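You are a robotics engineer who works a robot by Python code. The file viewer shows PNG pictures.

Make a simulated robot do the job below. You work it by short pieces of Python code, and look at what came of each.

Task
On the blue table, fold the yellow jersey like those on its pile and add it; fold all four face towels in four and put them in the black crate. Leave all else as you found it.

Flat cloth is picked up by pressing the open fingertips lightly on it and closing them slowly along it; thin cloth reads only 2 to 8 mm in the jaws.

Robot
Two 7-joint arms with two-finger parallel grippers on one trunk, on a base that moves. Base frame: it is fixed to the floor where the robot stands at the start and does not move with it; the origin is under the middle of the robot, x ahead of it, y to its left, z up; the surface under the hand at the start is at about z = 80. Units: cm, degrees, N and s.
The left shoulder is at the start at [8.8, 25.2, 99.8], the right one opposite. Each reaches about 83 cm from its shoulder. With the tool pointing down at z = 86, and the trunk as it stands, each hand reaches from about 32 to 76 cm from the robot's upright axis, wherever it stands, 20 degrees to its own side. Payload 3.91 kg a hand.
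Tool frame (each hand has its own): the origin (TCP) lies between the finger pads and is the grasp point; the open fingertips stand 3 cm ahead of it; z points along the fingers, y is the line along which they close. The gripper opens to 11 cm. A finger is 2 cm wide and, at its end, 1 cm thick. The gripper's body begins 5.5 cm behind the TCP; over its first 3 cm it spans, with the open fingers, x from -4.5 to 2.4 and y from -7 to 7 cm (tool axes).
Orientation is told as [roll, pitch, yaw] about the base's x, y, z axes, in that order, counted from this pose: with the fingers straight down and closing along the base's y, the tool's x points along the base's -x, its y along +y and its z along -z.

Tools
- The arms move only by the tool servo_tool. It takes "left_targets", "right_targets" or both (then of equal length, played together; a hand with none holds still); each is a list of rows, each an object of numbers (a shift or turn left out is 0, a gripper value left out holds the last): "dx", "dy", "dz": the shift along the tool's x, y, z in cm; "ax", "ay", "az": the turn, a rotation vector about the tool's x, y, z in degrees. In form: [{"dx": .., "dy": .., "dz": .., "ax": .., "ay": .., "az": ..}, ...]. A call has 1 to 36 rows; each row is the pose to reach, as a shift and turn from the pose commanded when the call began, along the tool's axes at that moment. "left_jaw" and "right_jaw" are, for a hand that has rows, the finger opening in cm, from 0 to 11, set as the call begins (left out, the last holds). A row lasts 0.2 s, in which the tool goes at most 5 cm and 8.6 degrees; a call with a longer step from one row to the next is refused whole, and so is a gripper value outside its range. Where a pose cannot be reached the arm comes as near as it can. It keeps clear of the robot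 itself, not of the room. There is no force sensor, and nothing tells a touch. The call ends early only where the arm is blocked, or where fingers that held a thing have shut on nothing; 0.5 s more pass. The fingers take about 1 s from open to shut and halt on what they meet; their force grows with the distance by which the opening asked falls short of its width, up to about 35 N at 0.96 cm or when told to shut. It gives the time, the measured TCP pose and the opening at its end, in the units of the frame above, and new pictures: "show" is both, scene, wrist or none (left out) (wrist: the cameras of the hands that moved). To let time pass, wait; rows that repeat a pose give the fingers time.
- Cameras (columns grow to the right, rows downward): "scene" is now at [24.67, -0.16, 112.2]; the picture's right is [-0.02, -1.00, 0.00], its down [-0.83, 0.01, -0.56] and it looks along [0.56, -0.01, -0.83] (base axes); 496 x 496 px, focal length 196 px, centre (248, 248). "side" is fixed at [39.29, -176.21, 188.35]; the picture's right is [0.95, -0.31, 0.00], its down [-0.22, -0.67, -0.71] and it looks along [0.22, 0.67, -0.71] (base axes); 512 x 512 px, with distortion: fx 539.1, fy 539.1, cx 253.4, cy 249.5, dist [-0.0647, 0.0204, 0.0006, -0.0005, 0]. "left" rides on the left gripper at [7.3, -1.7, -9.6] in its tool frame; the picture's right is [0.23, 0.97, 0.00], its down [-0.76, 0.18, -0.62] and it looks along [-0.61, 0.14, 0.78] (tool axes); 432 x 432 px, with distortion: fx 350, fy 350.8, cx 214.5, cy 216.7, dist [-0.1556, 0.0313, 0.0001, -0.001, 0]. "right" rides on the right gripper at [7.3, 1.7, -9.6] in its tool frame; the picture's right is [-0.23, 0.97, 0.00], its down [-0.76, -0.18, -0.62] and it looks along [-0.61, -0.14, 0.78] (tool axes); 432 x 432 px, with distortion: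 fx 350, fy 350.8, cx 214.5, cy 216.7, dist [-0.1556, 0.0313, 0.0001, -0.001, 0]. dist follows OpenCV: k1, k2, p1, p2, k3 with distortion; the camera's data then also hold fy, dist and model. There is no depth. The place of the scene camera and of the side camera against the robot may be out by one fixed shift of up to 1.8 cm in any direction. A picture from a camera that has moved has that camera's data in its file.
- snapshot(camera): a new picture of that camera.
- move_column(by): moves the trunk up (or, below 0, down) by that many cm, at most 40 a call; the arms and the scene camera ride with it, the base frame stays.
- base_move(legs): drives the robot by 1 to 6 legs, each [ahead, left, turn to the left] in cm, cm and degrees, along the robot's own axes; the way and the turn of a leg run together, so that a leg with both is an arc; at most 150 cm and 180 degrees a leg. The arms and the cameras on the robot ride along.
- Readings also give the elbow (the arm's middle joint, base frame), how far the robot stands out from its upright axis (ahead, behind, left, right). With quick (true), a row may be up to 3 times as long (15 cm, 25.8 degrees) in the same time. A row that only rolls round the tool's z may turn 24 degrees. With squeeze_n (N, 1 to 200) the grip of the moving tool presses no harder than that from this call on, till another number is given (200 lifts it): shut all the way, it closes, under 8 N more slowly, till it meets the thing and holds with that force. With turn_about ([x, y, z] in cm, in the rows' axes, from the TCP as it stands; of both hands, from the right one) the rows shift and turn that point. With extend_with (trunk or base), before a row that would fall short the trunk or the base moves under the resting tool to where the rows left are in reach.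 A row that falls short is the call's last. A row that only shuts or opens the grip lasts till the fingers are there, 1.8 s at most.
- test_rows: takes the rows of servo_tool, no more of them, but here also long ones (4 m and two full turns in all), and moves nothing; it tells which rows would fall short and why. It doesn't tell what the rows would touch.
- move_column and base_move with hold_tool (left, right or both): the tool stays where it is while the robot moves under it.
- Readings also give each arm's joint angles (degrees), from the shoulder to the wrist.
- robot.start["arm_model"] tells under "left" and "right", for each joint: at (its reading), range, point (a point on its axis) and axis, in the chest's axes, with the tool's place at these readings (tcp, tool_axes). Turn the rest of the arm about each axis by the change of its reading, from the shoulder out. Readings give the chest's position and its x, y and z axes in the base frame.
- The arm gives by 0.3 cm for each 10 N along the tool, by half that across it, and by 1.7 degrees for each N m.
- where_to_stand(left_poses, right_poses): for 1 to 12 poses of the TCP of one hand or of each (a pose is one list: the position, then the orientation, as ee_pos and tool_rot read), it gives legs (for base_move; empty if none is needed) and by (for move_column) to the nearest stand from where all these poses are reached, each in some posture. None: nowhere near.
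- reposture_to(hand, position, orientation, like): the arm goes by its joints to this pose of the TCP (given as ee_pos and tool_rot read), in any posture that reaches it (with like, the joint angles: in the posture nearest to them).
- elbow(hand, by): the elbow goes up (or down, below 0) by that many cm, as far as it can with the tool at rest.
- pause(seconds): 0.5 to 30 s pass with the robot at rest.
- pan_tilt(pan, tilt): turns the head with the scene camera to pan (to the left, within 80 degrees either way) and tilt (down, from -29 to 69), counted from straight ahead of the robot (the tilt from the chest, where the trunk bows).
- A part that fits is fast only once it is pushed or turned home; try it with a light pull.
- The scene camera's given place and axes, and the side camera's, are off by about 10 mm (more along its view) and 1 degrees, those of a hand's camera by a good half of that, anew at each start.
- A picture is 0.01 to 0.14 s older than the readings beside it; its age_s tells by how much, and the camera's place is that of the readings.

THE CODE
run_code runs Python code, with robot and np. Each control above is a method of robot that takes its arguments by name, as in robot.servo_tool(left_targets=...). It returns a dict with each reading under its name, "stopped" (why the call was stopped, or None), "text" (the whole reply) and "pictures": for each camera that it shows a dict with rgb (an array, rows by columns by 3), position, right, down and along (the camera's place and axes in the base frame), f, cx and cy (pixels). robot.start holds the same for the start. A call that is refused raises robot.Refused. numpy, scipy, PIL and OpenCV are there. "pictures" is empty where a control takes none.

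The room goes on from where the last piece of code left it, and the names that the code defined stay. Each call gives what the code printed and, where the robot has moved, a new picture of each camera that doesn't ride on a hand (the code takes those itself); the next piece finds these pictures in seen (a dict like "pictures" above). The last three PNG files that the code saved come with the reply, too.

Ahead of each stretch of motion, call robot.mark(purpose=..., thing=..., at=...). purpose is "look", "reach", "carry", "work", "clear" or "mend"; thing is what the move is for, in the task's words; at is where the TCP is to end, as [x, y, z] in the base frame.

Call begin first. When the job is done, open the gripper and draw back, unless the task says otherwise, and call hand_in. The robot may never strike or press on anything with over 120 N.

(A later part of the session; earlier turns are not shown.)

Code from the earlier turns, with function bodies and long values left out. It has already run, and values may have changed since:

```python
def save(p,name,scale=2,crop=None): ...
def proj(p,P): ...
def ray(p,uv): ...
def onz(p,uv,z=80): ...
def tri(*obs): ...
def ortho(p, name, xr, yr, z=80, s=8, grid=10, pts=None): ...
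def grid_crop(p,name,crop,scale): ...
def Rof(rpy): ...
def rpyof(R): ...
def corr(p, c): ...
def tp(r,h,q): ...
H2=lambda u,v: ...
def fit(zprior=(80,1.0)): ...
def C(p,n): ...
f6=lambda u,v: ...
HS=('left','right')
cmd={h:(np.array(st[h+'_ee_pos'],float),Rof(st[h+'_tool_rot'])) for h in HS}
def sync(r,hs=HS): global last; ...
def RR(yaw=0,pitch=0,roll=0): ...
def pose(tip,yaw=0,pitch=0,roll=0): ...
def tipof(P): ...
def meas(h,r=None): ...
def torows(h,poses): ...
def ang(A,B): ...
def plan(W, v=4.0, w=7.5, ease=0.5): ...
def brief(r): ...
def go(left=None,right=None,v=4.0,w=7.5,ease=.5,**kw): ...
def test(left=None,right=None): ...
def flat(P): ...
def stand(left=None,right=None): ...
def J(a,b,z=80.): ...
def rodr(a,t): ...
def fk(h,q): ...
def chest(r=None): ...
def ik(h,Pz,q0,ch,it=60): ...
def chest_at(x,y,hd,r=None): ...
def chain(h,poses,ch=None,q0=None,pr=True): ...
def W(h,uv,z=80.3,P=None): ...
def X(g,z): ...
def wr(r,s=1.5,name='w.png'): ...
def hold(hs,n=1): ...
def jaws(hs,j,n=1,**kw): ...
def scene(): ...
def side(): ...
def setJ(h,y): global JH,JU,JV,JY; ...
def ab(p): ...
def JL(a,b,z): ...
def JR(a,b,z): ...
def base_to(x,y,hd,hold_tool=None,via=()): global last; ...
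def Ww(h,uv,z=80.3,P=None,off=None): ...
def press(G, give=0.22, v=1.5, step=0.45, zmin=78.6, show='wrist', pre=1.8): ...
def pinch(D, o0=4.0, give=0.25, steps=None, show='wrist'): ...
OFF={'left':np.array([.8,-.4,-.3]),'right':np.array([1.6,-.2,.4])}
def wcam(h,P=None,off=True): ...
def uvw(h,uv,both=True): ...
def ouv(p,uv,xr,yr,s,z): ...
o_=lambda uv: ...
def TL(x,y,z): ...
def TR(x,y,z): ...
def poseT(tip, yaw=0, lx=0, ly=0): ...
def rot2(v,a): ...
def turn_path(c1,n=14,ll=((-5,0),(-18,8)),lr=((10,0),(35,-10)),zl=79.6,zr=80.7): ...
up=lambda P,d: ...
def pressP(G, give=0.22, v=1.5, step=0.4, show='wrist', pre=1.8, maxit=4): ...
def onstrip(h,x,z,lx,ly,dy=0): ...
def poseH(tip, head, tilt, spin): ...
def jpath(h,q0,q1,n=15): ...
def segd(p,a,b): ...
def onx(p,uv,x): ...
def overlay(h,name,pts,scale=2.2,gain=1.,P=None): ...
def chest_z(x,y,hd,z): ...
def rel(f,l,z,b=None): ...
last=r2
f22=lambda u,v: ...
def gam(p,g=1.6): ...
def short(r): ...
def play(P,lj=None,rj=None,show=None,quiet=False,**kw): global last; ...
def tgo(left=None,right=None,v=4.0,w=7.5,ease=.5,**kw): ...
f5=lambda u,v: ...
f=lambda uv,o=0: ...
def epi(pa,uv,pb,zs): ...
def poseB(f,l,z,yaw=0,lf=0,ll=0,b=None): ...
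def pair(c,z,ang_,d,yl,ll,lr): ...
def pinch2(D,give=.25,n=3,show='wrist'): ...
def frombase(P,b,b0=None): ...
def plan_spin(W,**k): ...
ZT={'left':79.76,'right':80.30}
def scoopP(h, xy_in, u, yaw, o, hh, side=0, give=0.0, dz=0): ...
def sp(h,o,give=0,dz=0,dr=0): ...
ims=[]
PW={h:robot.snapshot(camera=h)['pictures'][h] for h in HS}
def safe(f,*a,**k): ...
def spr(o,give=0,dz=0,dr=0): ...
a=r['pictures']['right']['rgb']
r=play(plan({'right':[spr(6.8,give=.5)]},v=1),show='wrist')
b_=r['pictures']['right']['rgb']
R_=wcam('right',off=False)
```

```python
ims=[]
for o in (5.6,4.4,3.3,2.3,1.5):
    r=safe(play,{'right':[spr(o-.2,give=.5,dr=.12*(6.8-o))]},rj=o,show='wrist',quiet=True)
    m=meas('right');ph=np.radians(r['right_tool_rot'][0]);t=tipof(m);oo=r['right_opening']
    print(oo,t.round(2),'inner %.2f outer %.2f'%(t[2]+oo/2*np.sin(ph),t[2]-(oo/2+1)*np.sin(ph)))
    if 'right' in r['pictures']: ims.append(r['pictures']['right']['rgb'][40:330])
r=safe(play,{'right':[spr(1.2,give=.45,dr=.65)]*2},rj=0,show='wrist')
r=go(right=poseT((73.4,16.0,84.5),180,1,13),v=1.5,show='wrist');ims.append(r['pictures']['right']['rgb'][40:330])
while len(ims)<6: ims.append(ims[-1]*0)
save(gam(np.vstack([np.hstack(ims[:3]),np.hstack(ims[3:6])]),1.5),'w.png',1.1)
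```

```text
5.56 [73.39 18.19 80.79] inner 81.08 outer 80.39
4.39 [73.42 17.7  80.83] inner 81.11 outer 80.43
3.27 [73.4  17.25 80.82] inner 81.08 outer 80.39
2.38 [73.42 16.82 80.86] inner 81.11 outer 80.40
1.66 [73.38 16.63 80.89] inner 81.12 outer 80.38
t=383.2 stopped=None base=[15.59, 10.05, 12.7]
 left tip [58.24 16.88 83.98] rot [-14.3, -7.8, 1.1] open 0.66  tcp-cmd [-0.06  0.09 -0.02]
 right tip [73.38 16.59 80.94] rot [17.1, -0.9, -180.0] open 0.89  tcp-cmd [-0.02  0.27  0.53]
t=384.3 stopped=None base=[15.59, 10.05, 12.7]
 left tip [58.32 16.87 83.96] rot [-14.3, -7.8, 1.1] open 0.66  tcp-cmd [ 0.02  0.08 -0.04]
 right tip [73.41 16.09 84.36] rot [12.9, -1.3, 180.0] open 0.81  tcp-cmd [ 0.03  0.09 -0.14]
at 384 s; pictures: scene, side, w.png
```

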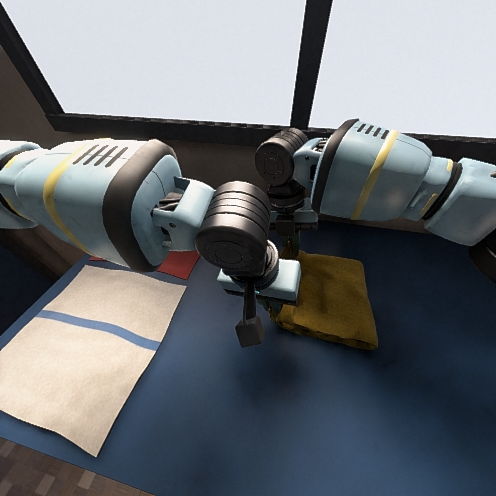

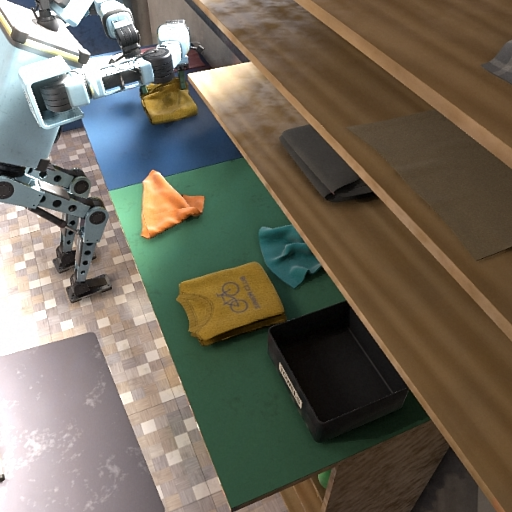

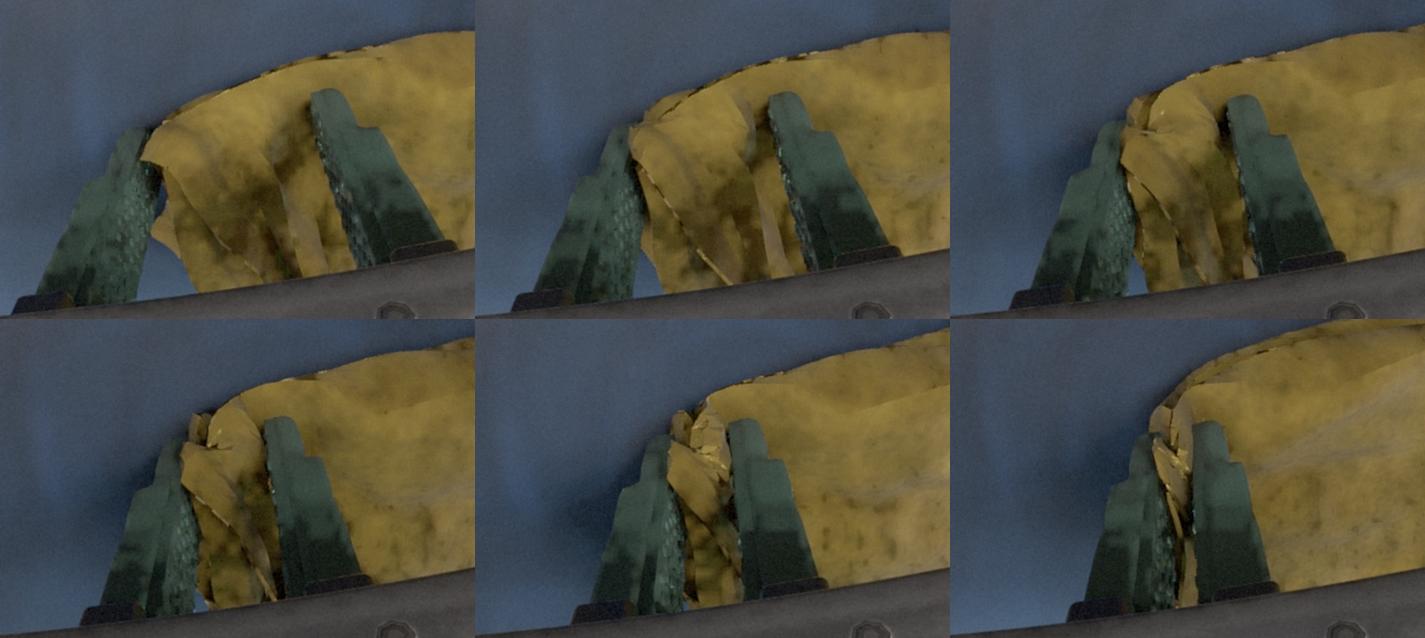

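```python
robot.mark(purpose="carry",thing="yellow jersey",at=[58.3,2,107])
WL=[poseT((58.3,12,93.5),0,-8,10),poseT((58.3,5,100.5),0,-8,6),poseT((58.3,4,104),0,-8,4)]
WR=[poseT((73.3,11.3,93.2),180,1,10),poseT((73.3,5,100),180,0,6),poseT((73.3,4,103.4),180,-2,4)]
print(test(WL,WR));chain('left',WL);chain('right',WR)
PC=np.array([70.8,-91.2]);PY=5.0
def pp(h,d,z,lean,lat=7.45,sl=7,off=None):
    # d: distance of the grip back from the pile's far edge
    s=1 if h=='left' else -1
    o=OFF[h] if off is None else off
    xy=PC+rot2([-d,s*lat],PY)
    R=rodr([0,0,1],np.radians(PY))@rodr([0,1,0],np.radians(-lean))@rodr([1,0,0],np.radians(-s*sl))@RR(-90*s)
    t=np.r_[xy,z]+o
    return (t-3*R[:,2],R)
for b in [(6,-96.8,5),(10,-96.5,5)]:
  for z in (118,124):
    ch=chest_z(*b,z);print(b,z)
    chain('left',[pp('left',5,105,42),pp('left',14,96,45),pp('left',18.5,86,48)],ch,[130,50,-90,110,100,-70,-20])
    chain('right',[pp('right',5,104,42),pp('right',14,95,45),pp('right',17.3,86,48)],ch,[130,50,-90,110,100,-70,-20])
```

```text
every row is in reach
left [58. 12. 94.] q [142.   9. -91. 104. 102. -76.  83.] err 0.0 elbow [ 48.  46. 115.] wrist [ 55.  16. 115.]
left [ 58.   5. 100.] q [150.  -6. -86.  86. 109. -85.  81.] err 0.0 elbow [ 48.  37. 119.] wrist [ 55.   7. 122.]
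left [ 58.   4. 104.] q [153.  -9. -84.  79. 112. -91.  78.] err 0.0 elbow [ 47.  35. 121.] wrist [ 55.   6. 126.]
right [73. 11. 93.] q [ 141.   19. -100.   78.  105. -100. -109.] err 0.0 elbow [ 61. -13. 114.] wrist [ 74.  15. 115.]
right [ 73.   5. 100.] q [ 150.   29. -100.   84.  110. -101. -113.] err 0.0 elbow [ 59. -20. 118.] wrist [ 73.   7. 122.]
right [ 73.   4. 103.] q [ 153.   31.  -98.   84.  111. -102. -114.] err 0.0 elbow [ 58. -21. 119.] wrist [ 73.   6. 125.]
(6, -96.8, 5) 118
left [ 66. -85. 105.] q [ 127.   28. -103.  105.   61.  -66.   -6.] err 0.0 elbow [ 38. -56. 125.] wrist [ 51. -83. 121.]
left [ 57. -85.  96.] q [ 120.   29. -110.  124.   39.  -74.   16.] err 0.0 elbow [ 38. -55. 121.] wrist [ 41. -84. 111.]
left [ 53. -86.  86.] q [ 107.   26. -120.  126.   18.  -80.   28.] err 0.0 elbow [ 39. -57. 113.] wrist [ 36. -85. 100.]
right [ 68. -99. 104.] q [ 127.   29. -103.  104.   60.  -65.   -8.] err 0.0 elbow [  44. -132.  124.] wrist [  54. -103.  121.]
right [  59. -100.   95.] q [ 119.   31. -110.  123.   38.  -73.   14.] err 0.0 elbow [  45. -134.  120.] wrist [  44. -104.  111.]
right [  56. -100.   86.] q [ 107.   28. -118.  124.   19.  -77.   24.] err 0.0 elbow [  45. -132.  114.] wrist [  40. -104.  101.]
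(6, -96.8, 5) 124
left [ 66. -85. 105.] q [ 117.   26. -107.  102.   53.  -62.   -3.] err 0.0 elbow [ 37. -56. 128.] wrist [ 51. -83. 121.]
left [ 57. -85.  96.] q [ 108.   28. -114.  119.   30.  -71.   18.] err 0.0 elbow [ 37. -56. 123.] wrist [ 41. -84. 111.]
left [ 53. -86.  86.] q [  94.   24. -122.  117.   10.  -75.   28.] err 0.0 elbow [ 37. -57. 115.] wrist [ 36. -85. 100.]
right [ 68. -99. 104.] q [ 116.   27. -107.  101.   53.  -60.   -4.] err 0.0 elbow [  44. -132.  128.] wrist [  54. -103.  121.]
right [  59. -100.   95.] q [ 107.   29. -114.  118.   30.  -69.   16.] err 0.0 elbow [  44. -133.  122.] wrist [  44. -104.  111.]
right [  56. -100.   86.] q [  95.   26. -120.  115.   11.  -72.   25.] err 0.0 elbow [  43. -131.  116.] wrist [  40. -104.  101.]
(10, -96.5, 5) 118
left [ 66. -85. 105.] q [ 129.   30. -103.  113.   59.  -70.   -0.] err 0.0 elbow [ 41. -54. 126.] wrist [ 51. -83. 121.]
left [ 57. -85.  96.] q [ 120.   29. -111.  132.   38.  -79.   21.] err 0.0 elbow [ 42. -55. 121.] wrist [ 41. -84. 111.]
left [ 53. -86.  86.] q [ 107.   23. -123.  132.   16.  -87.   33.] err 0.0 elbow [ 43. -57. 113.] wrist [ 36. -85. 100.]
right [ 68. -99. 104.] q [ 128.   31. -103.  113.   59.  -69.   -2.] err 0.0 elbow [  48. -133.  125.] wrist [  54. -103.  121.]
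right [  59. -100.   95.] q [ 120.   31. -111.  131.   37.  -78.   20.] err 0.0 elbow [  49. -133.  120.] wrist [  44. -104.  111.]
right [  56. -100.   86.] q [ 107.   27. -121.  130.   17.  -83.   29.] err 0.0 elbow [  49. -131.  113.] wrist [  40. -104.  101.]
(10, -96.5, 5) 124
left [ 66. -85. 105.] q [ 118.   28. -108.  111.   51.  -66.    3.] err 0.0 elbow [ 41. -55. 129.] wrist [ 51. -83. 121.]
left [ 57. -85.  96.] q [ 108.   27. -116.  126.   28.  -76.   23.] err 0.0 elbow [ 41. -55. 123.] wrist [ 41. -84. 111.]
left [ 53. -86.  86.] q [  94.   23. -125.  123.    8.  -82.   32.] err 0.0 elbow [ 41. -58. 115.] wrist [ 36. -85. 100.]
right [ 68. -99. 104.] q [ 117.   29. -108.  110.   51.  -64.    2.] err 0.0 elbow [  47. -132.  128.] wrist [  54. -103.  121.]
right [  59. -100.   95.] q [ 107.   29. -115.  125.   28.  -75.   21.] err 0.0 elbow [  48. -132.  122.] wrist [  44. -104.  111.]
right [  56. -100.   86.] q [  95.   26. -123.  121.    9.  -78.   29.] err 0.0 elbow [  47. -131.  115.] wrist [  40. -104.  101.]
at 384 s; pictures: scene, side
```

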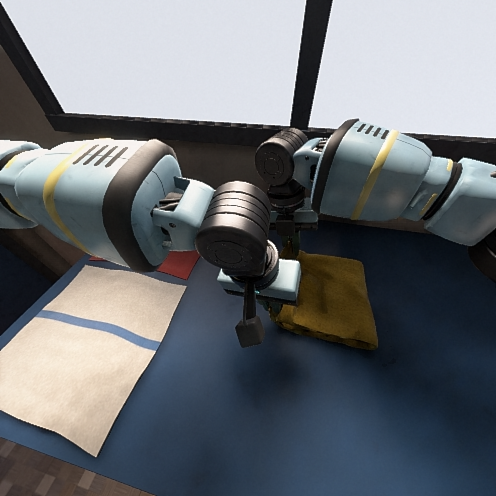

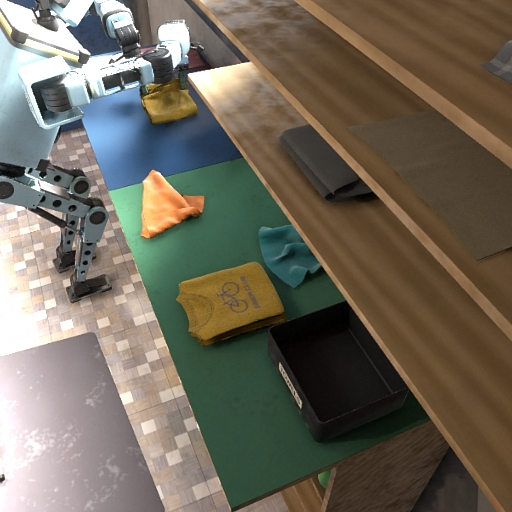

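```python
WR=[poseT((73.3,11.3,93.2),180,1,10),poseT((73.3,5,100),180,1,6),poseT((73.3,4,103.4),180,1,4)]
r=tgo(left=WL,right=WR,v=2.8,show='wrist');wr(r)
Sd=side();grid_crop(dict(rgb=gam(Sd,1.0)),'c.png',(110,20,230,140),7)
```

```text
t=386.6 stopped=None base=[15.59, 10.05, 12.7]
 left tip [ 58.31   4.11 103.98] rot [-4.1, -8.1, 0.1] open 0.66  tcp-cmd [ 0.01  0.11 -0.02]
 right tip [ 73.42   4.09 103.28] rot [4.2, -1.3, -179.9] open 0.81  tcp-cmd [ 0.14  0.1  -0.12]
at 387 s; pictures: scene, side, w.png, c.png
```

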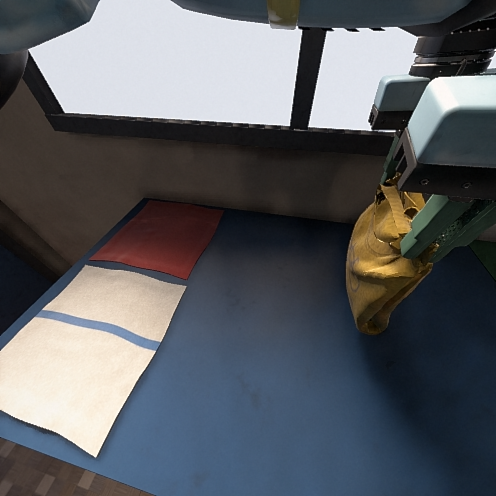

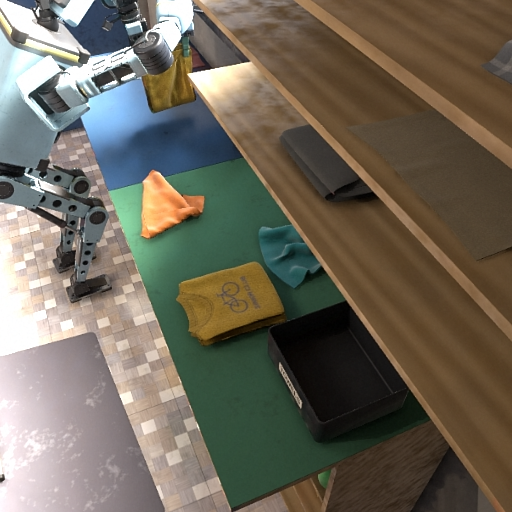

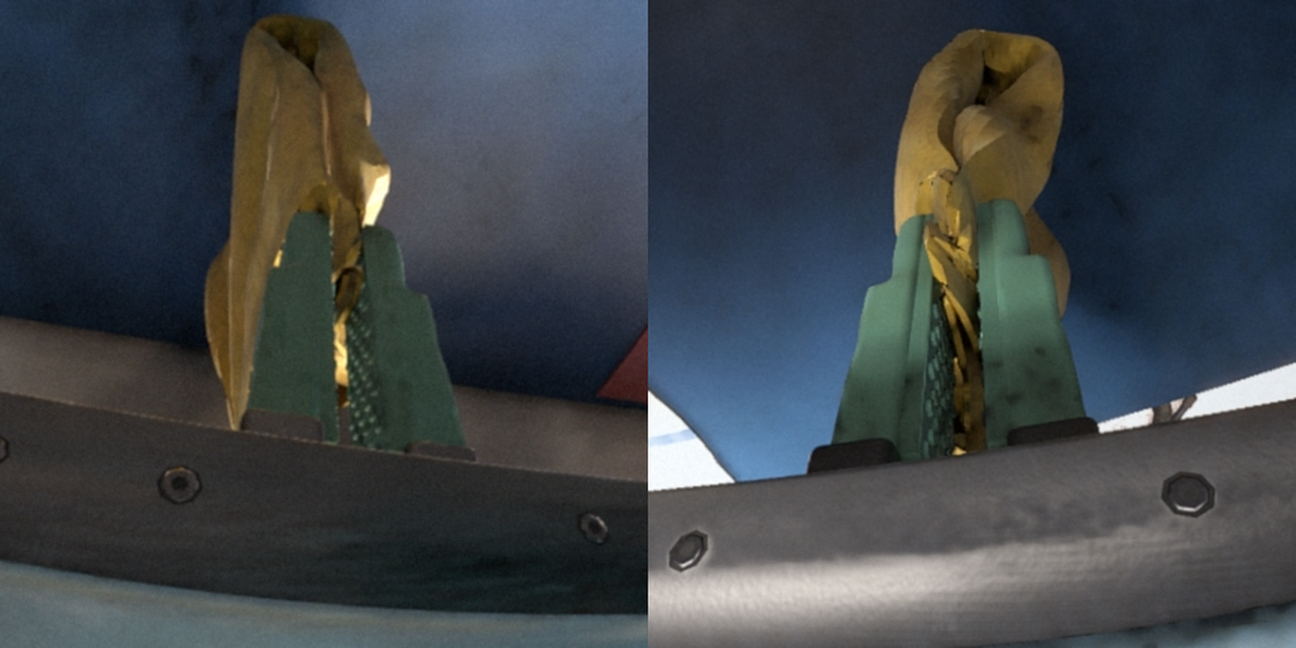

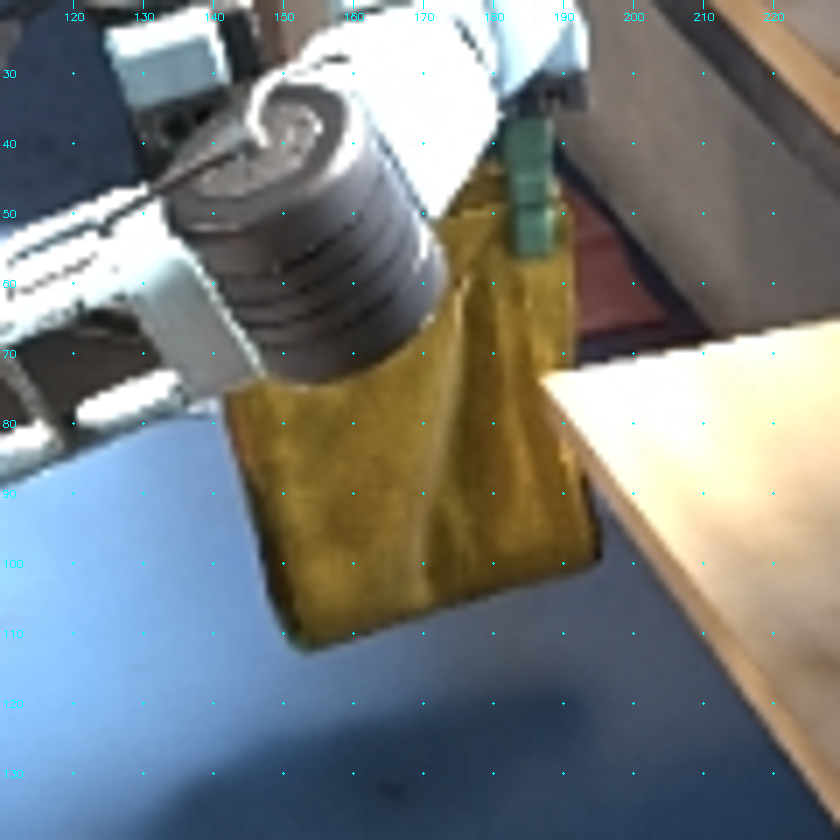

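```python
r=robot.move_column(by=14);sync(r);print(brief(r),r['chest position'])
def pk(c,z,ang_,lean,d=15.0,dzr=-1.1,sl=(8,3),skew=0):
    # packet hanging from centre c; ang_ = heading the print faces; lean back from it
    out=[]
    for s,q in ((1,sl[0]),(-1,sl[1])):
        R=rodr([0,0,1],np.radians(ang_))@rodr([0,1,0],np.radians(-lean))@rodr([1,0,0],np.radians(-s*q))@RR(-90*s)
        t=np.r_[np.array(c)+rot2([0 if s>0 else skew,s*d/2],ang_),z+(0 if s>0 else dzr)]
        out.append((t-3*R[:,2],R))
    return out
b=last['robot x, y, heading']
K=[pk((66,7),116,68,4,15.1),pk((67,12),113,44,15,15.0),pk((69,17),110,24,30,15.0),pk(rel(56,0,0)[:2],108,b[2],42,14.9,skew=.8)]
WL=[k[0] for k in K];WR=[k[1] for k in K]
print([ang(cmd[h][1],pk((66,4),118,90,-4)[i][1]) for i,h in enumerate(HS)])
chain('left',WL);chain('right',WR);print(test(WL,WR))
```

```text
t=389.7 stopped=None base=[15.59, 10.05, 12.7]
 left tip [ 58.41   4.08 117.83] rot [-4.2, -8.1, 0.2] open 0.66  tcp-cmd [0. 0. 0.]
 right tip [ 73.46   4.13 117.07] rot [4.2, -1.0, -179.8] open 0.81  tcp-cmd [0. 0. 0.] [18.59, 11.14, 119.57]
[np.float64(0.4327359358645891), np.float64(2.044950628645726)]
left [ 59.  10. 116.] q [140.  -3. -89.  82. 110. -91.  50.] err 0.0 elbow [ 44.  38. 135.] wrist [ 56.  10. 138.]
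left [ 62.  17. 113.] q [137.   8. -93.  94.  99. -88.  26.] err 0.0 elbow [ 44.  44. 133.] wrist [ 56.  16. 134.]
left [ 66.  24. 110.] q [135.  18. -99. 106.  80. -79.   8.] err 0.0 elbow [ 42.  50. 131.] wrist [ 55.  22. 129.]
left [ 69.  30. 108.] q [ 132.   30. -105.  114.   62.  -68.   -0.] err 0.0 elbow [ 39.  56. 129.] wrist [ 54.  29. 124.]
right [ 73.   4. 115.] q [135.  33. -97.  80. 112. -97. -98.] err 0.0 elbow [ 56. -22. 130.] wrist [ 73.   2. 137.]
right [ 72.   7. 112.] q [135.  39. -99.  95. 105. -80. -66.] err 0.0 elbow [ 55. -26. 130.] wrist [ 69.   2. 133.]
right [ 72.  10. 109.] q [ 136.   38. -105.  110.   83.  -67.  -27.] err 0.0 elbow [ 55. -25. 130.] wrist [ 62.   5. 128.]
right [ 73.  15. 107.] q [ 134.   28. -109.  112.   63.  -70.    2.] err 0.0 elbow [ 57. -19. 130.] wrist [ 59.  11. 123.]
every row is in reach
at 390 s; pictures: scene, side
```

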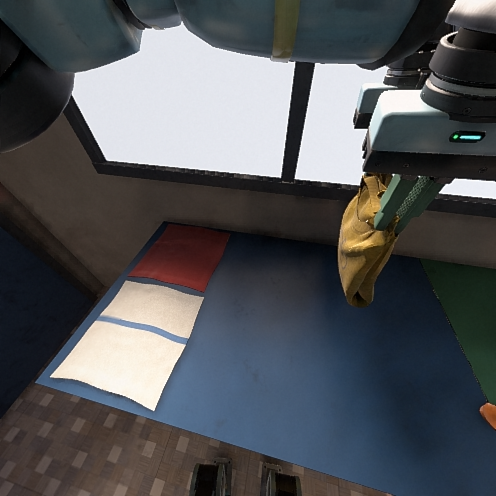

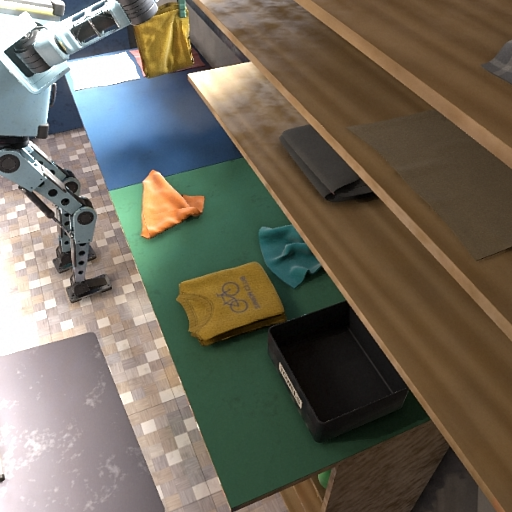

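```python
robot.mark(purpose="carry",thing="yellow jersey",at=[63,-84,110])
K=[pk((66,7),116,68,4,15.1),pk((66.5,12),113,44,15,15.0),pk((66.5,17),110,24,30,15.0),pk(rel(51,0,0)[:2],108,b[2],42,14.9,skew=.5)]
WL=[k[0] for k in K];WR=[k[1] for k in K]
r=tgo(left=WL,right=WR,w=6.5,show='wrist');wr(r)
print(r['stands out'],r['left_elbow'],r['right_elbow'])
S=scene();save(gam(S,1.4),'a.png',2)
```

```text
t=393.7 stopped=None base=[15.59, 10.05, 12.7]
 left tip [ 63.51  28.56 108.17] rot [42.1, -5.8, -82.7] open 0.63  tcp-cmd [-0.18  0.03  0.17]
 right tip [ 67.4   14.18 107.16] rot [-42.1, -2.4, 104.8] open 0.75  tcp-cmd [-0.07  0.07  0.25]
[52.0, 28.0, 47.0, 46.0] [38.41, 56.9, 130.0] [56.79, -20.4, 129.3]
at 395 s; pictures: scene, side, w.png, a.png
```

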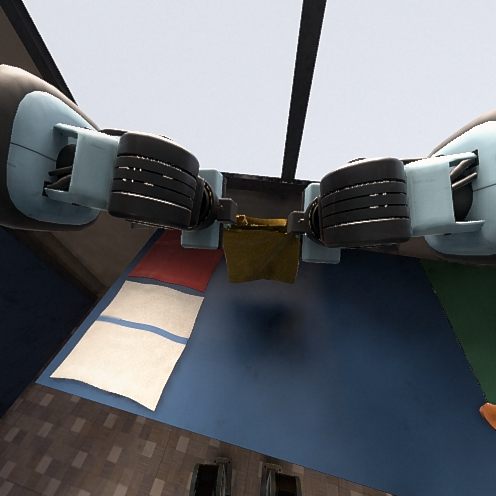

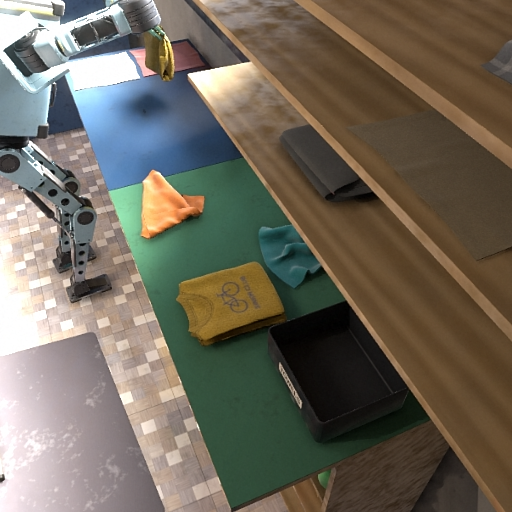

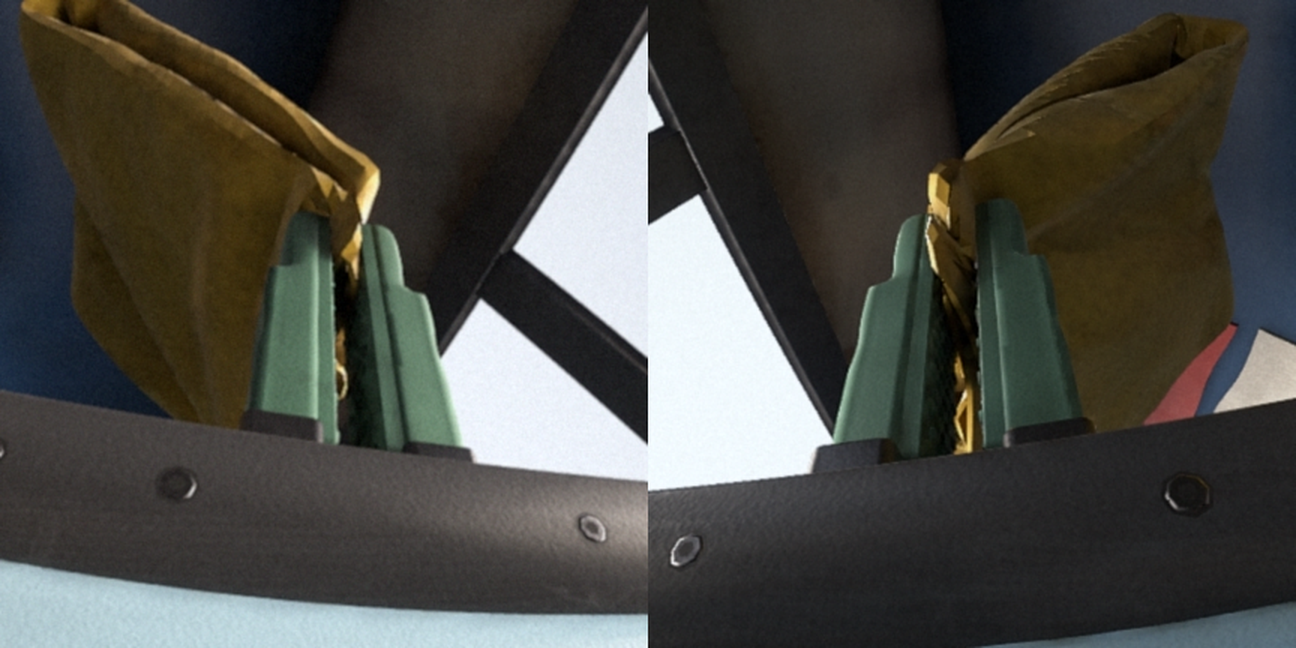

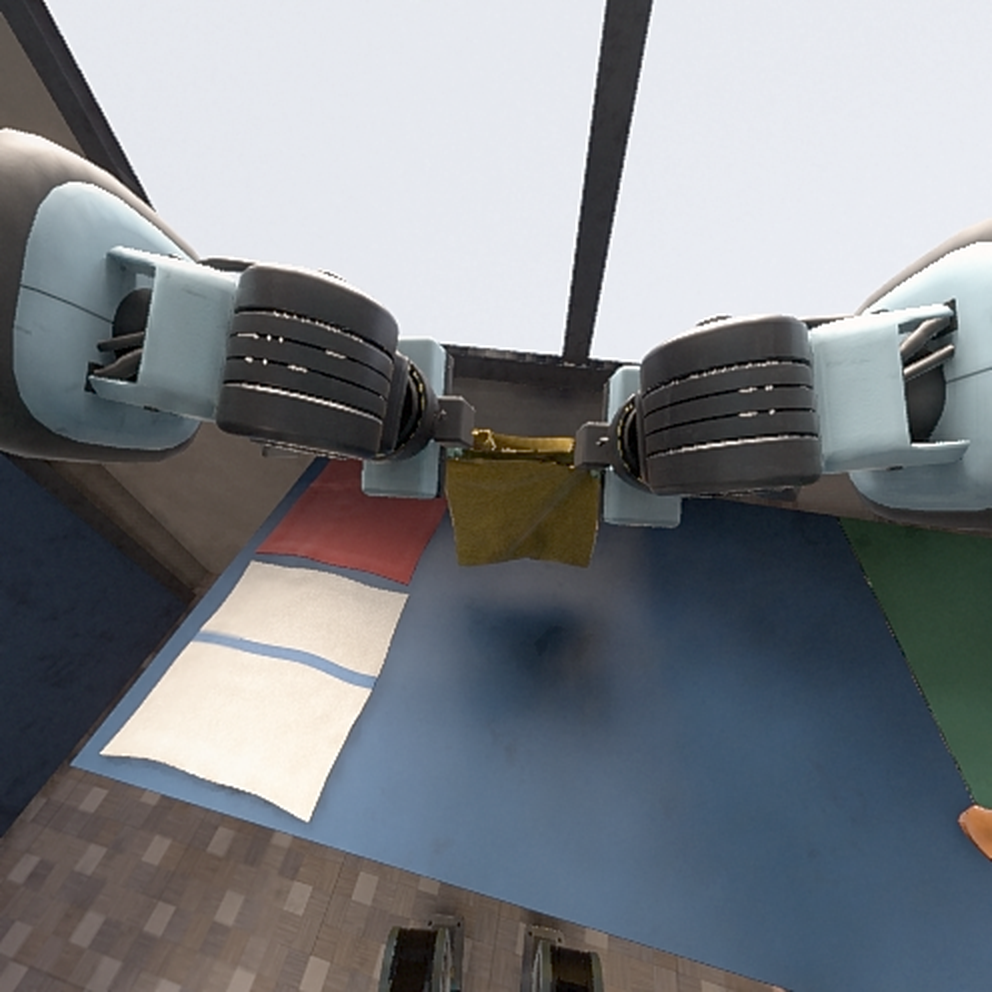

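```python
r=base_to(8.5,-96.5,5,via=[(4,-30,5),(4.5,-62,5)])
S=scene();Sd=side();save(gam(S,1.4),'a.png',2)
grid_crop(dict(rgb=gam(Sd,1.0)),'c.png',(110,150,330,370),4)
PW={h:robot.snapshot(camera=h)['pictures'][h] for h in HS}
save(gam(np.hstack([PW[h]['rgb'] for h in HS]),1.2),'w.png',1.5)
```

```text
[[-17.62689626492386, -37.818537663598846, -7.699999999999999], [-2.2908864188791886, -31.92180821030969, 0.0], [0.9779056675727755, -34.71734005515585, 0.0]]
t=404.7 stopped=None base=[9.42, -95.92, 5.5]
 left tip [ 59.15 -84.43 108.14] rot [42.0, -5.8, -89.9] open 0.63  tcp-cmd [0. 0. 0.]
 right tip [ 61.16 -99.26 107.13] rot [-42.0, -2.3, 97.2] open 0.73  tcp-cmd [0. 0. 0.]
at 405 s; pictures: scene, side, a.png, c.png, w.png
```

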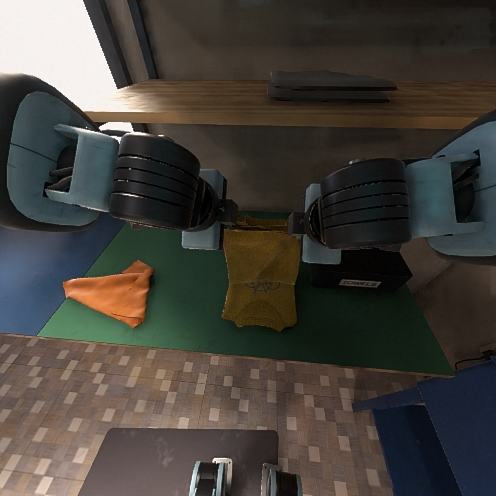

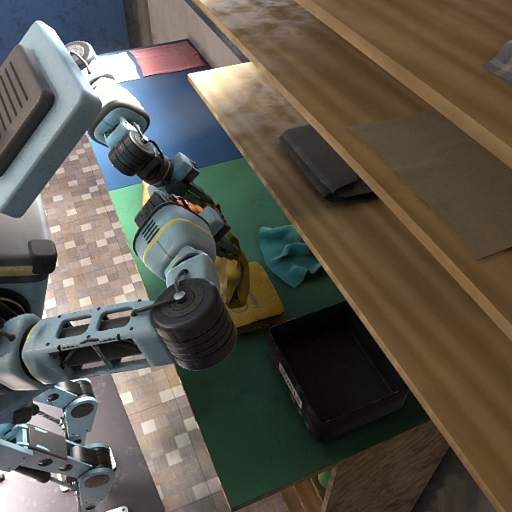

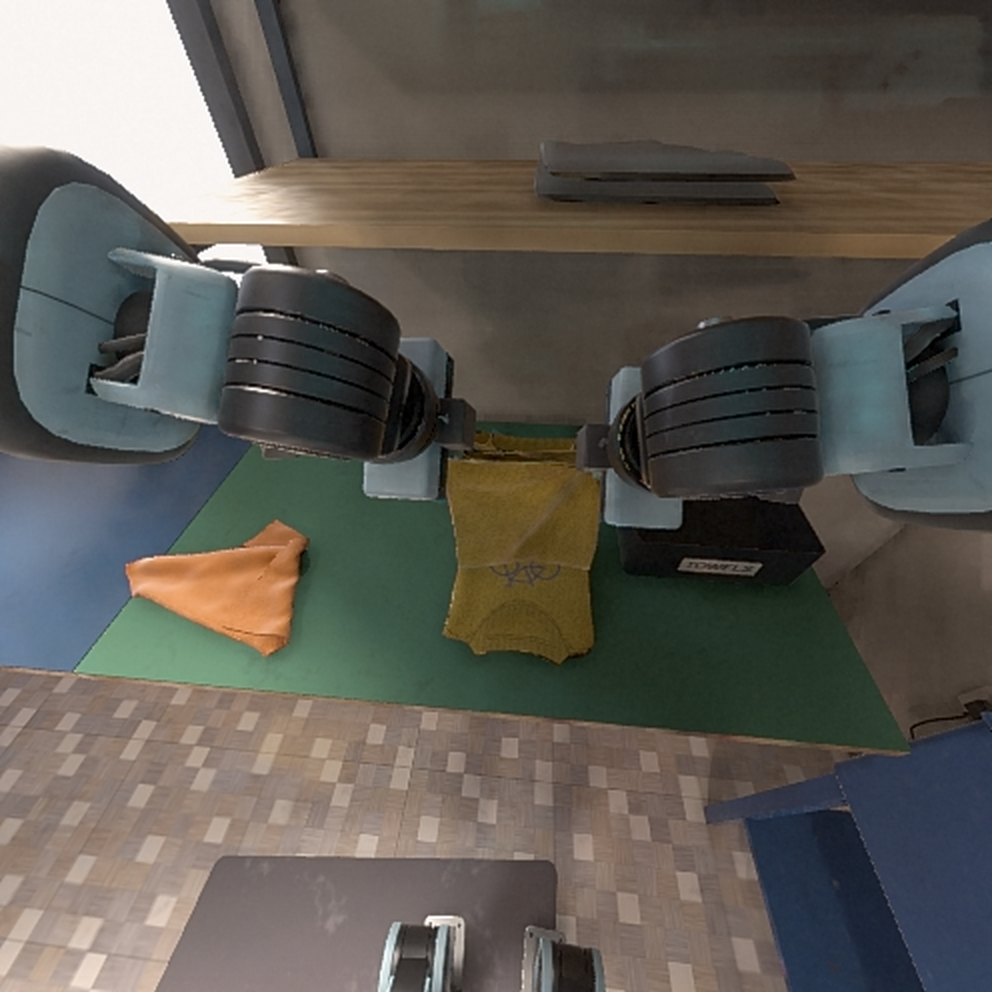

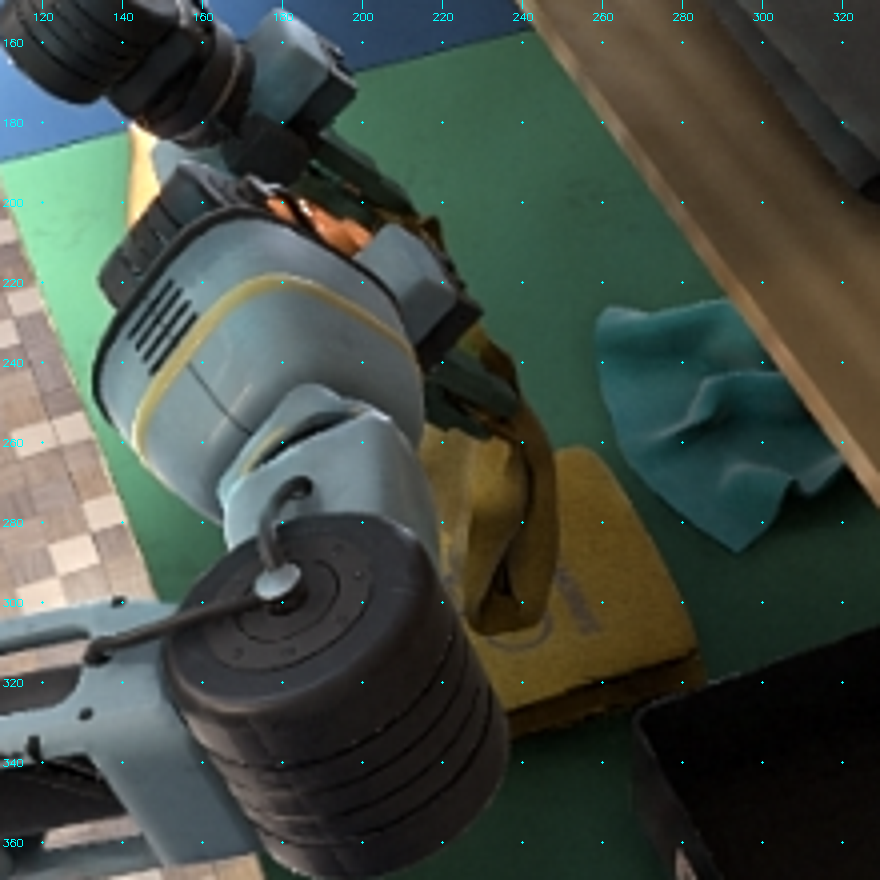

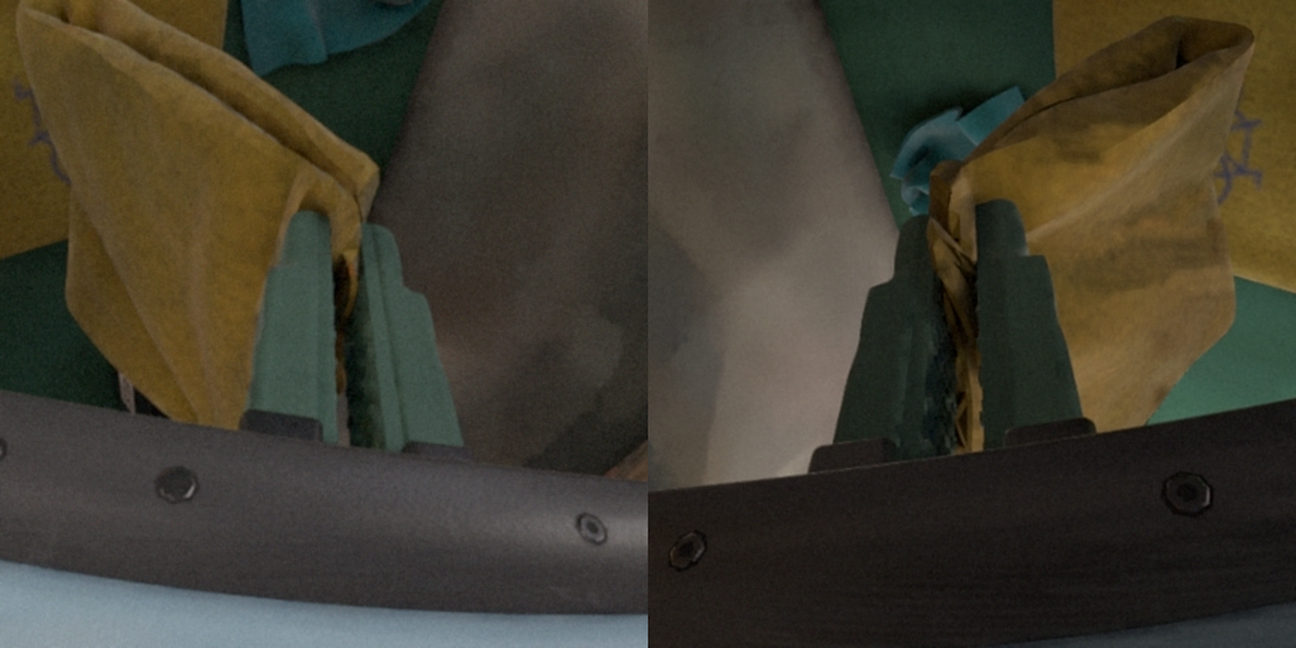

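```python
L=wcam('left',PW);R_=wcam('right',PW)
Xl,e=tri((S,(229,282.5)),(L,f((20,12))),(R_,f((1233,322),648)));print('fold L',Xl.round(1),np.round(e,2))
Xr,e=tri((S,(294.5,283.5)),(L,f((68,305))),(R_,f((1252,35),648)));print('fold R',Xr.round(1),np.round(e,2),proj(Sd,Xr))
print('pile near',[onz(S,uv,83.2).round(1) for uv in [(222.3,317),(237,325.5),(280,331),(297,322)]])
print('pile far edge R cam',[onz(R_,f(uv,648),83).round(1) for uv in [(1052,5),(1054,90),(1235,275),(1295,290)]])
print('pile L cam',[onz(L,f(uv),83).round(1) for uv in [(226,5),(223,60),(2,258),(66,240)]])
print('side',[onz(Sd,uv,83.2).round(1) for uv in [(256,262),(283,311)]])
ortho(dict(S,rgb=gam(S,1.5)),'o.png',(40,80),(-110,-75),z=83.2,s=18,grid=5)
```

```text
fold L [ 55.9 -83.8  89.9] [0.17 0.12 0.11]
fold R [  57.3 -100.5   91.7] [0.09 0.03 0.08] [228.08260521 305.17065476]
pile near [array([ 49. , -83. ,  83.2]), array([ 47.5, -87.3,  83.2]), array([ 48. , -98.4,  83.2]), array([  51.1, -102.6,   83.2])]
pile far edge R cam [array([ 72.6, -98.4,  83. ]), array([ 73. , -92.5,  83. ]), array([ 58. , -81.6,  83. ]), array([ 53.8, -82.1,  83. ])]
pile L cam [array([ 71.3, -85. ,  83. ]), array([ 72. , -88.9,  83. ]), array([  55.7, -102.9,   83. ]), array([  60.5, -102.6,   83. ])]
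side [array([ 70.2, -81.9,  83.2]), array([ 71.3, -99.8,  83.2])]
at 405 s; pictures: o.png
```

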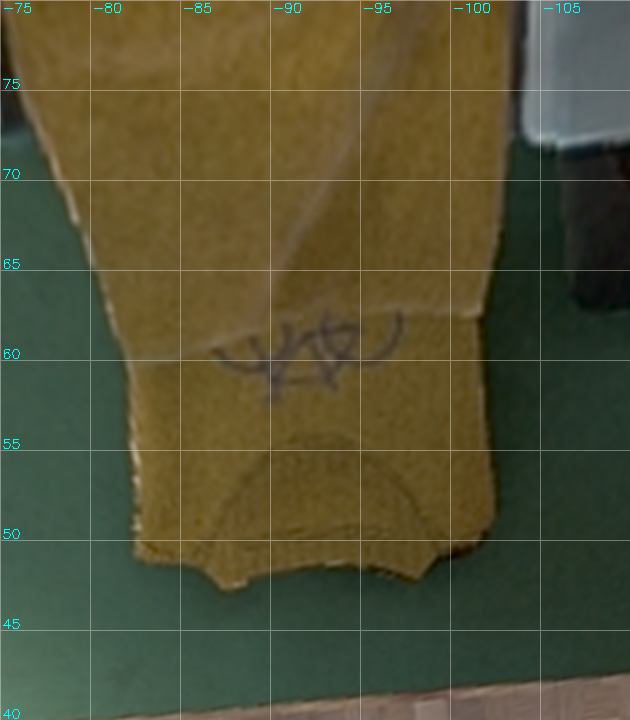

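```python
def pk2(dl,zl,dr,zr,lean,cy=0.,w=14.9):
    # told tips from distances back from the far edge (true) and true heights
    out=[]
    for h,s,d,z,q in (('left',1,dl,zl,8),('right',-1,dr,zr,3)):
        R=rodr([0,0,1],np.radians(PY))@rodr([0,1,0],np.radians(-lean))@rodr([1,0,0],np.radians(-s*q))@RR(-90*s)
        t=np.r_[PC+rot2([-d,s*w/2+cy],PY),z]+[OFF[h][0],-.3,OFF[h][2]]
        out.append((t-3*R[:,2],R))
    return out
PC=np.array([71.0,-91.35])
robot.mark(purpose="carry",thing="yellow jersey",at=[53,-85,89])
K=[pk2(7,105,7,101.9,46),pk2(2.2,103,2.0,99.8,48)]
WL=[k[0] for k in K];WR=[k[1] for k in K]
chain('left',WL);chain('right',WR)
r=tgo(left=WL,right=WR,v=2,show='wrist');wr(r)
S=scene();Sd=side();grid_crop(dict(rgb=gam(S,1.6)),'a.png',(190,200,330,345),6)
grid_crop(dict(rgb=gam(Sd,1.2)),'c.png',(170,200,330,360),6)
```

```text
left [ 64. -85. 105.] q [ 129.   29. -108.  117.   51.  -67.    7.] err 0.0 elbow [ 40. -54. 127.] wrist [ 48. -83. 120.]
left [ 69. -84. 103.] q [ 125.   27. -110.  108.   47.  -62.    4.] err 0.0 elbow [ 41. -55. 125.] wrist [ 53. -83. 117.]
right [  66. -100.  102.] q [ 126.   29. -109.  116.   48.  -72.    8.] err 0.0 elbow [  47. -132.  126.] wrist [  51. -102.  118.]
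right [ 71. -99. 100.] q [ 122.   27. -111.  106.   44.  -66.    5.] err 0.0 elbow [  48. -130.  124.] wrist [  55. -102.  115.]
t=407.0 stopped=None base=[9.42, -95.95, 5.5]
 left tip [ 68.92 -84.51 102.66] rot [48.2, -5.2, -90.8] open 0.63  tcp-cmd [-0.03 -0.1  -0.04]
 right tip [ 71.24 -99.27 100.19] rot [-47.9, -2.0, 97.4] open 0.73  tcp-cmd [-0.01 -0.03 -0.  ]
at 408 s; pictures: scene, side, w.png, a.png, c.png
```

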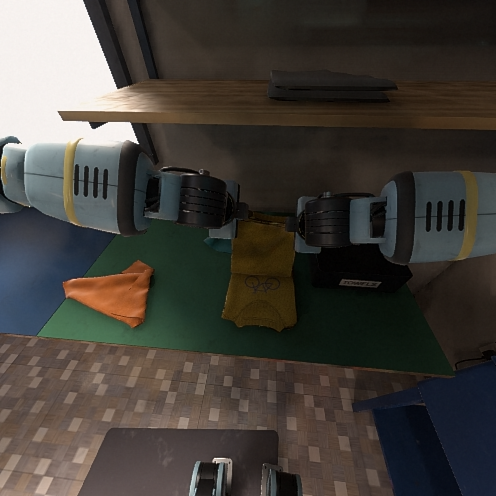

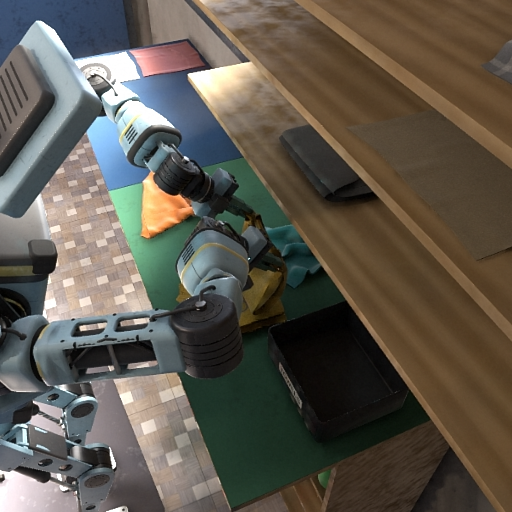

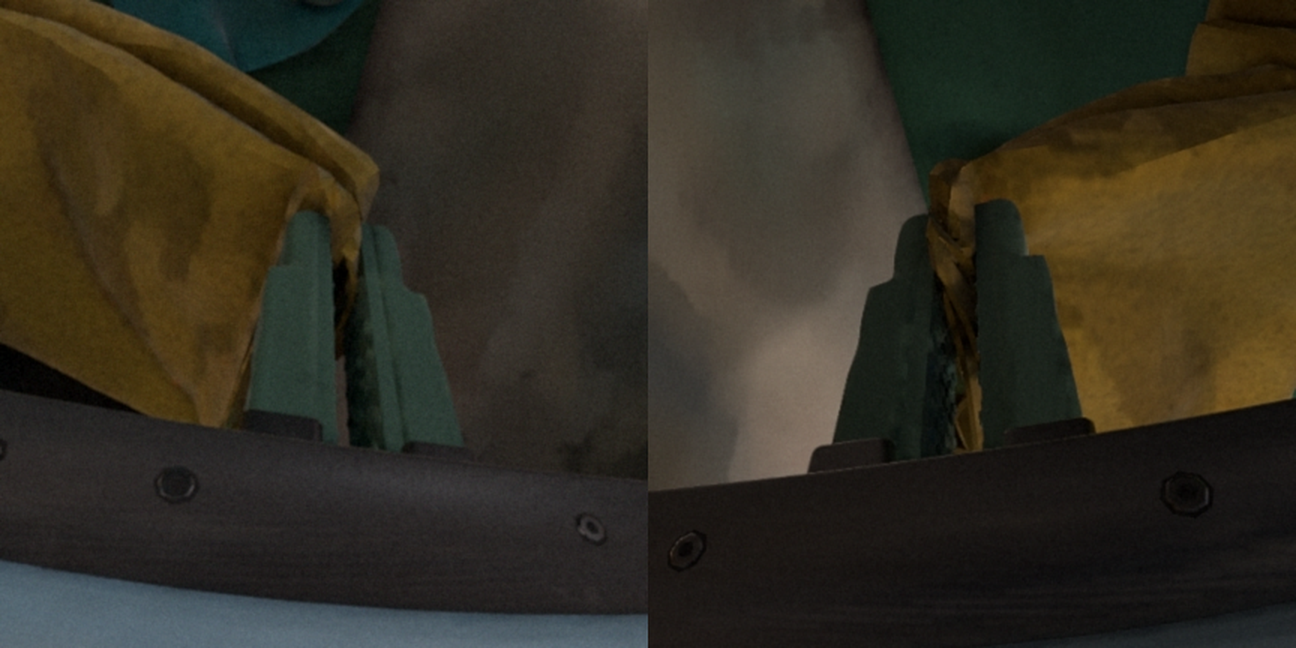

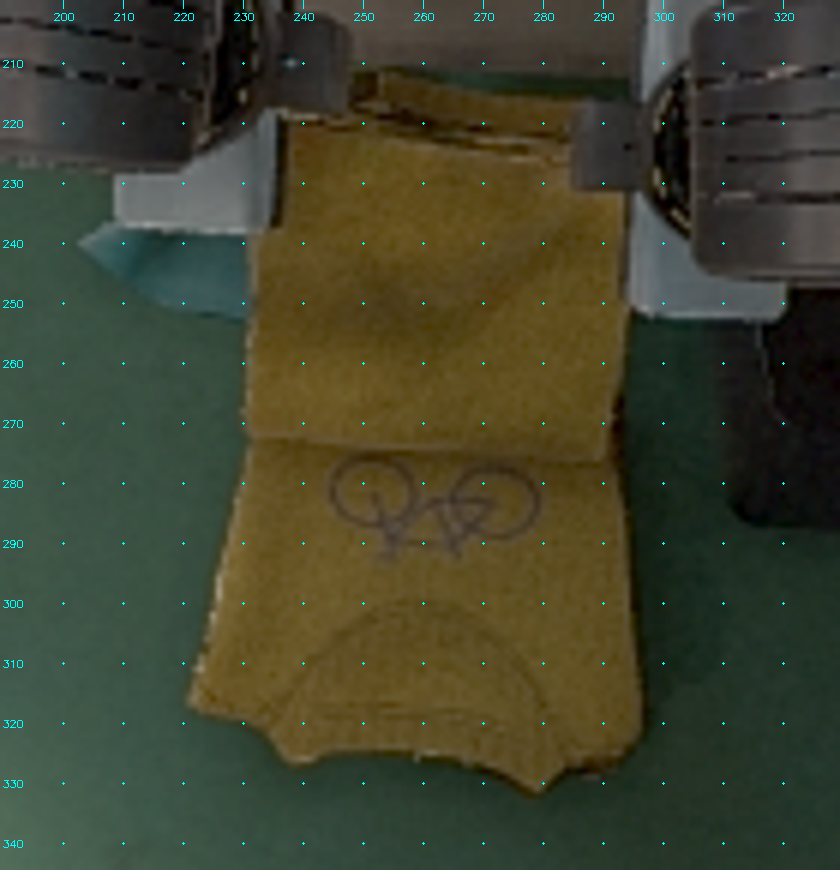

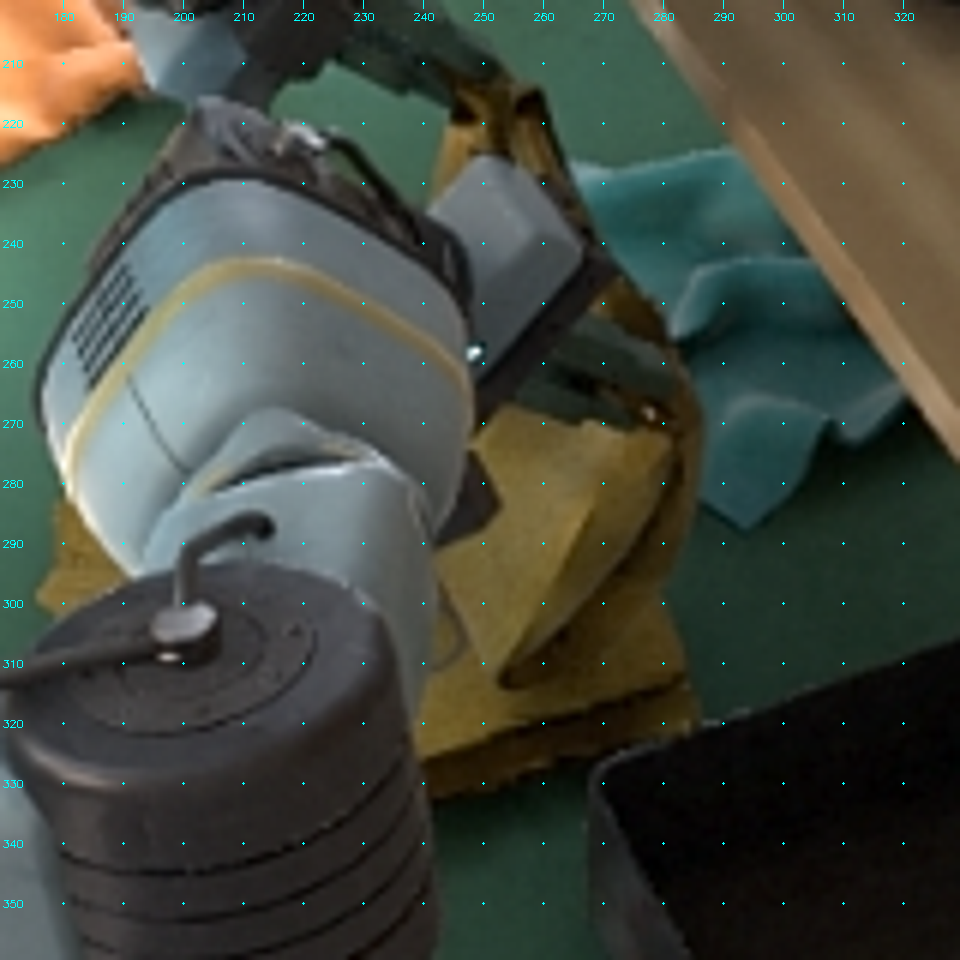

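```python
print(tri((S,(290,276)),(Sd,(253,313))))
K=pk2(2.0,105.5,1.8,102.6,49)
r=tgo(left=K[0],right=K[1],v=1.5,show='wrist');wr(r)
S=scene();Sd=side();grid_crop(dict(rgb=gam(S,1.6)),'a.png',(190,200,330,345),6)
grid_crop(dict(rgb=gam(Sd,1.2)),'c.png',(170,200,330,360),6)
```

```text
(array([  63.44130164, -100.04697468,   85.86747011]), [0.033064241634323824, 0.03306424163430621])
t=413.9 stopped=None base=[9.42, -95.95, 5.5]
 left tip [ 69.22 -84.48 105.17] rot [49.0, -5.2, -90.8] open 0.63  tcp-cmd [ 0.07 -0.09 -0.02]
 right tip [ 71.47 -99.3  103.05] rot [-49.1, -1.9, 97.3] open 0.73  tcp-cmd [ 0.01 -0.07  0.04]
at 415 s; pictures: scene, side, w.png, a.png, c.png
```

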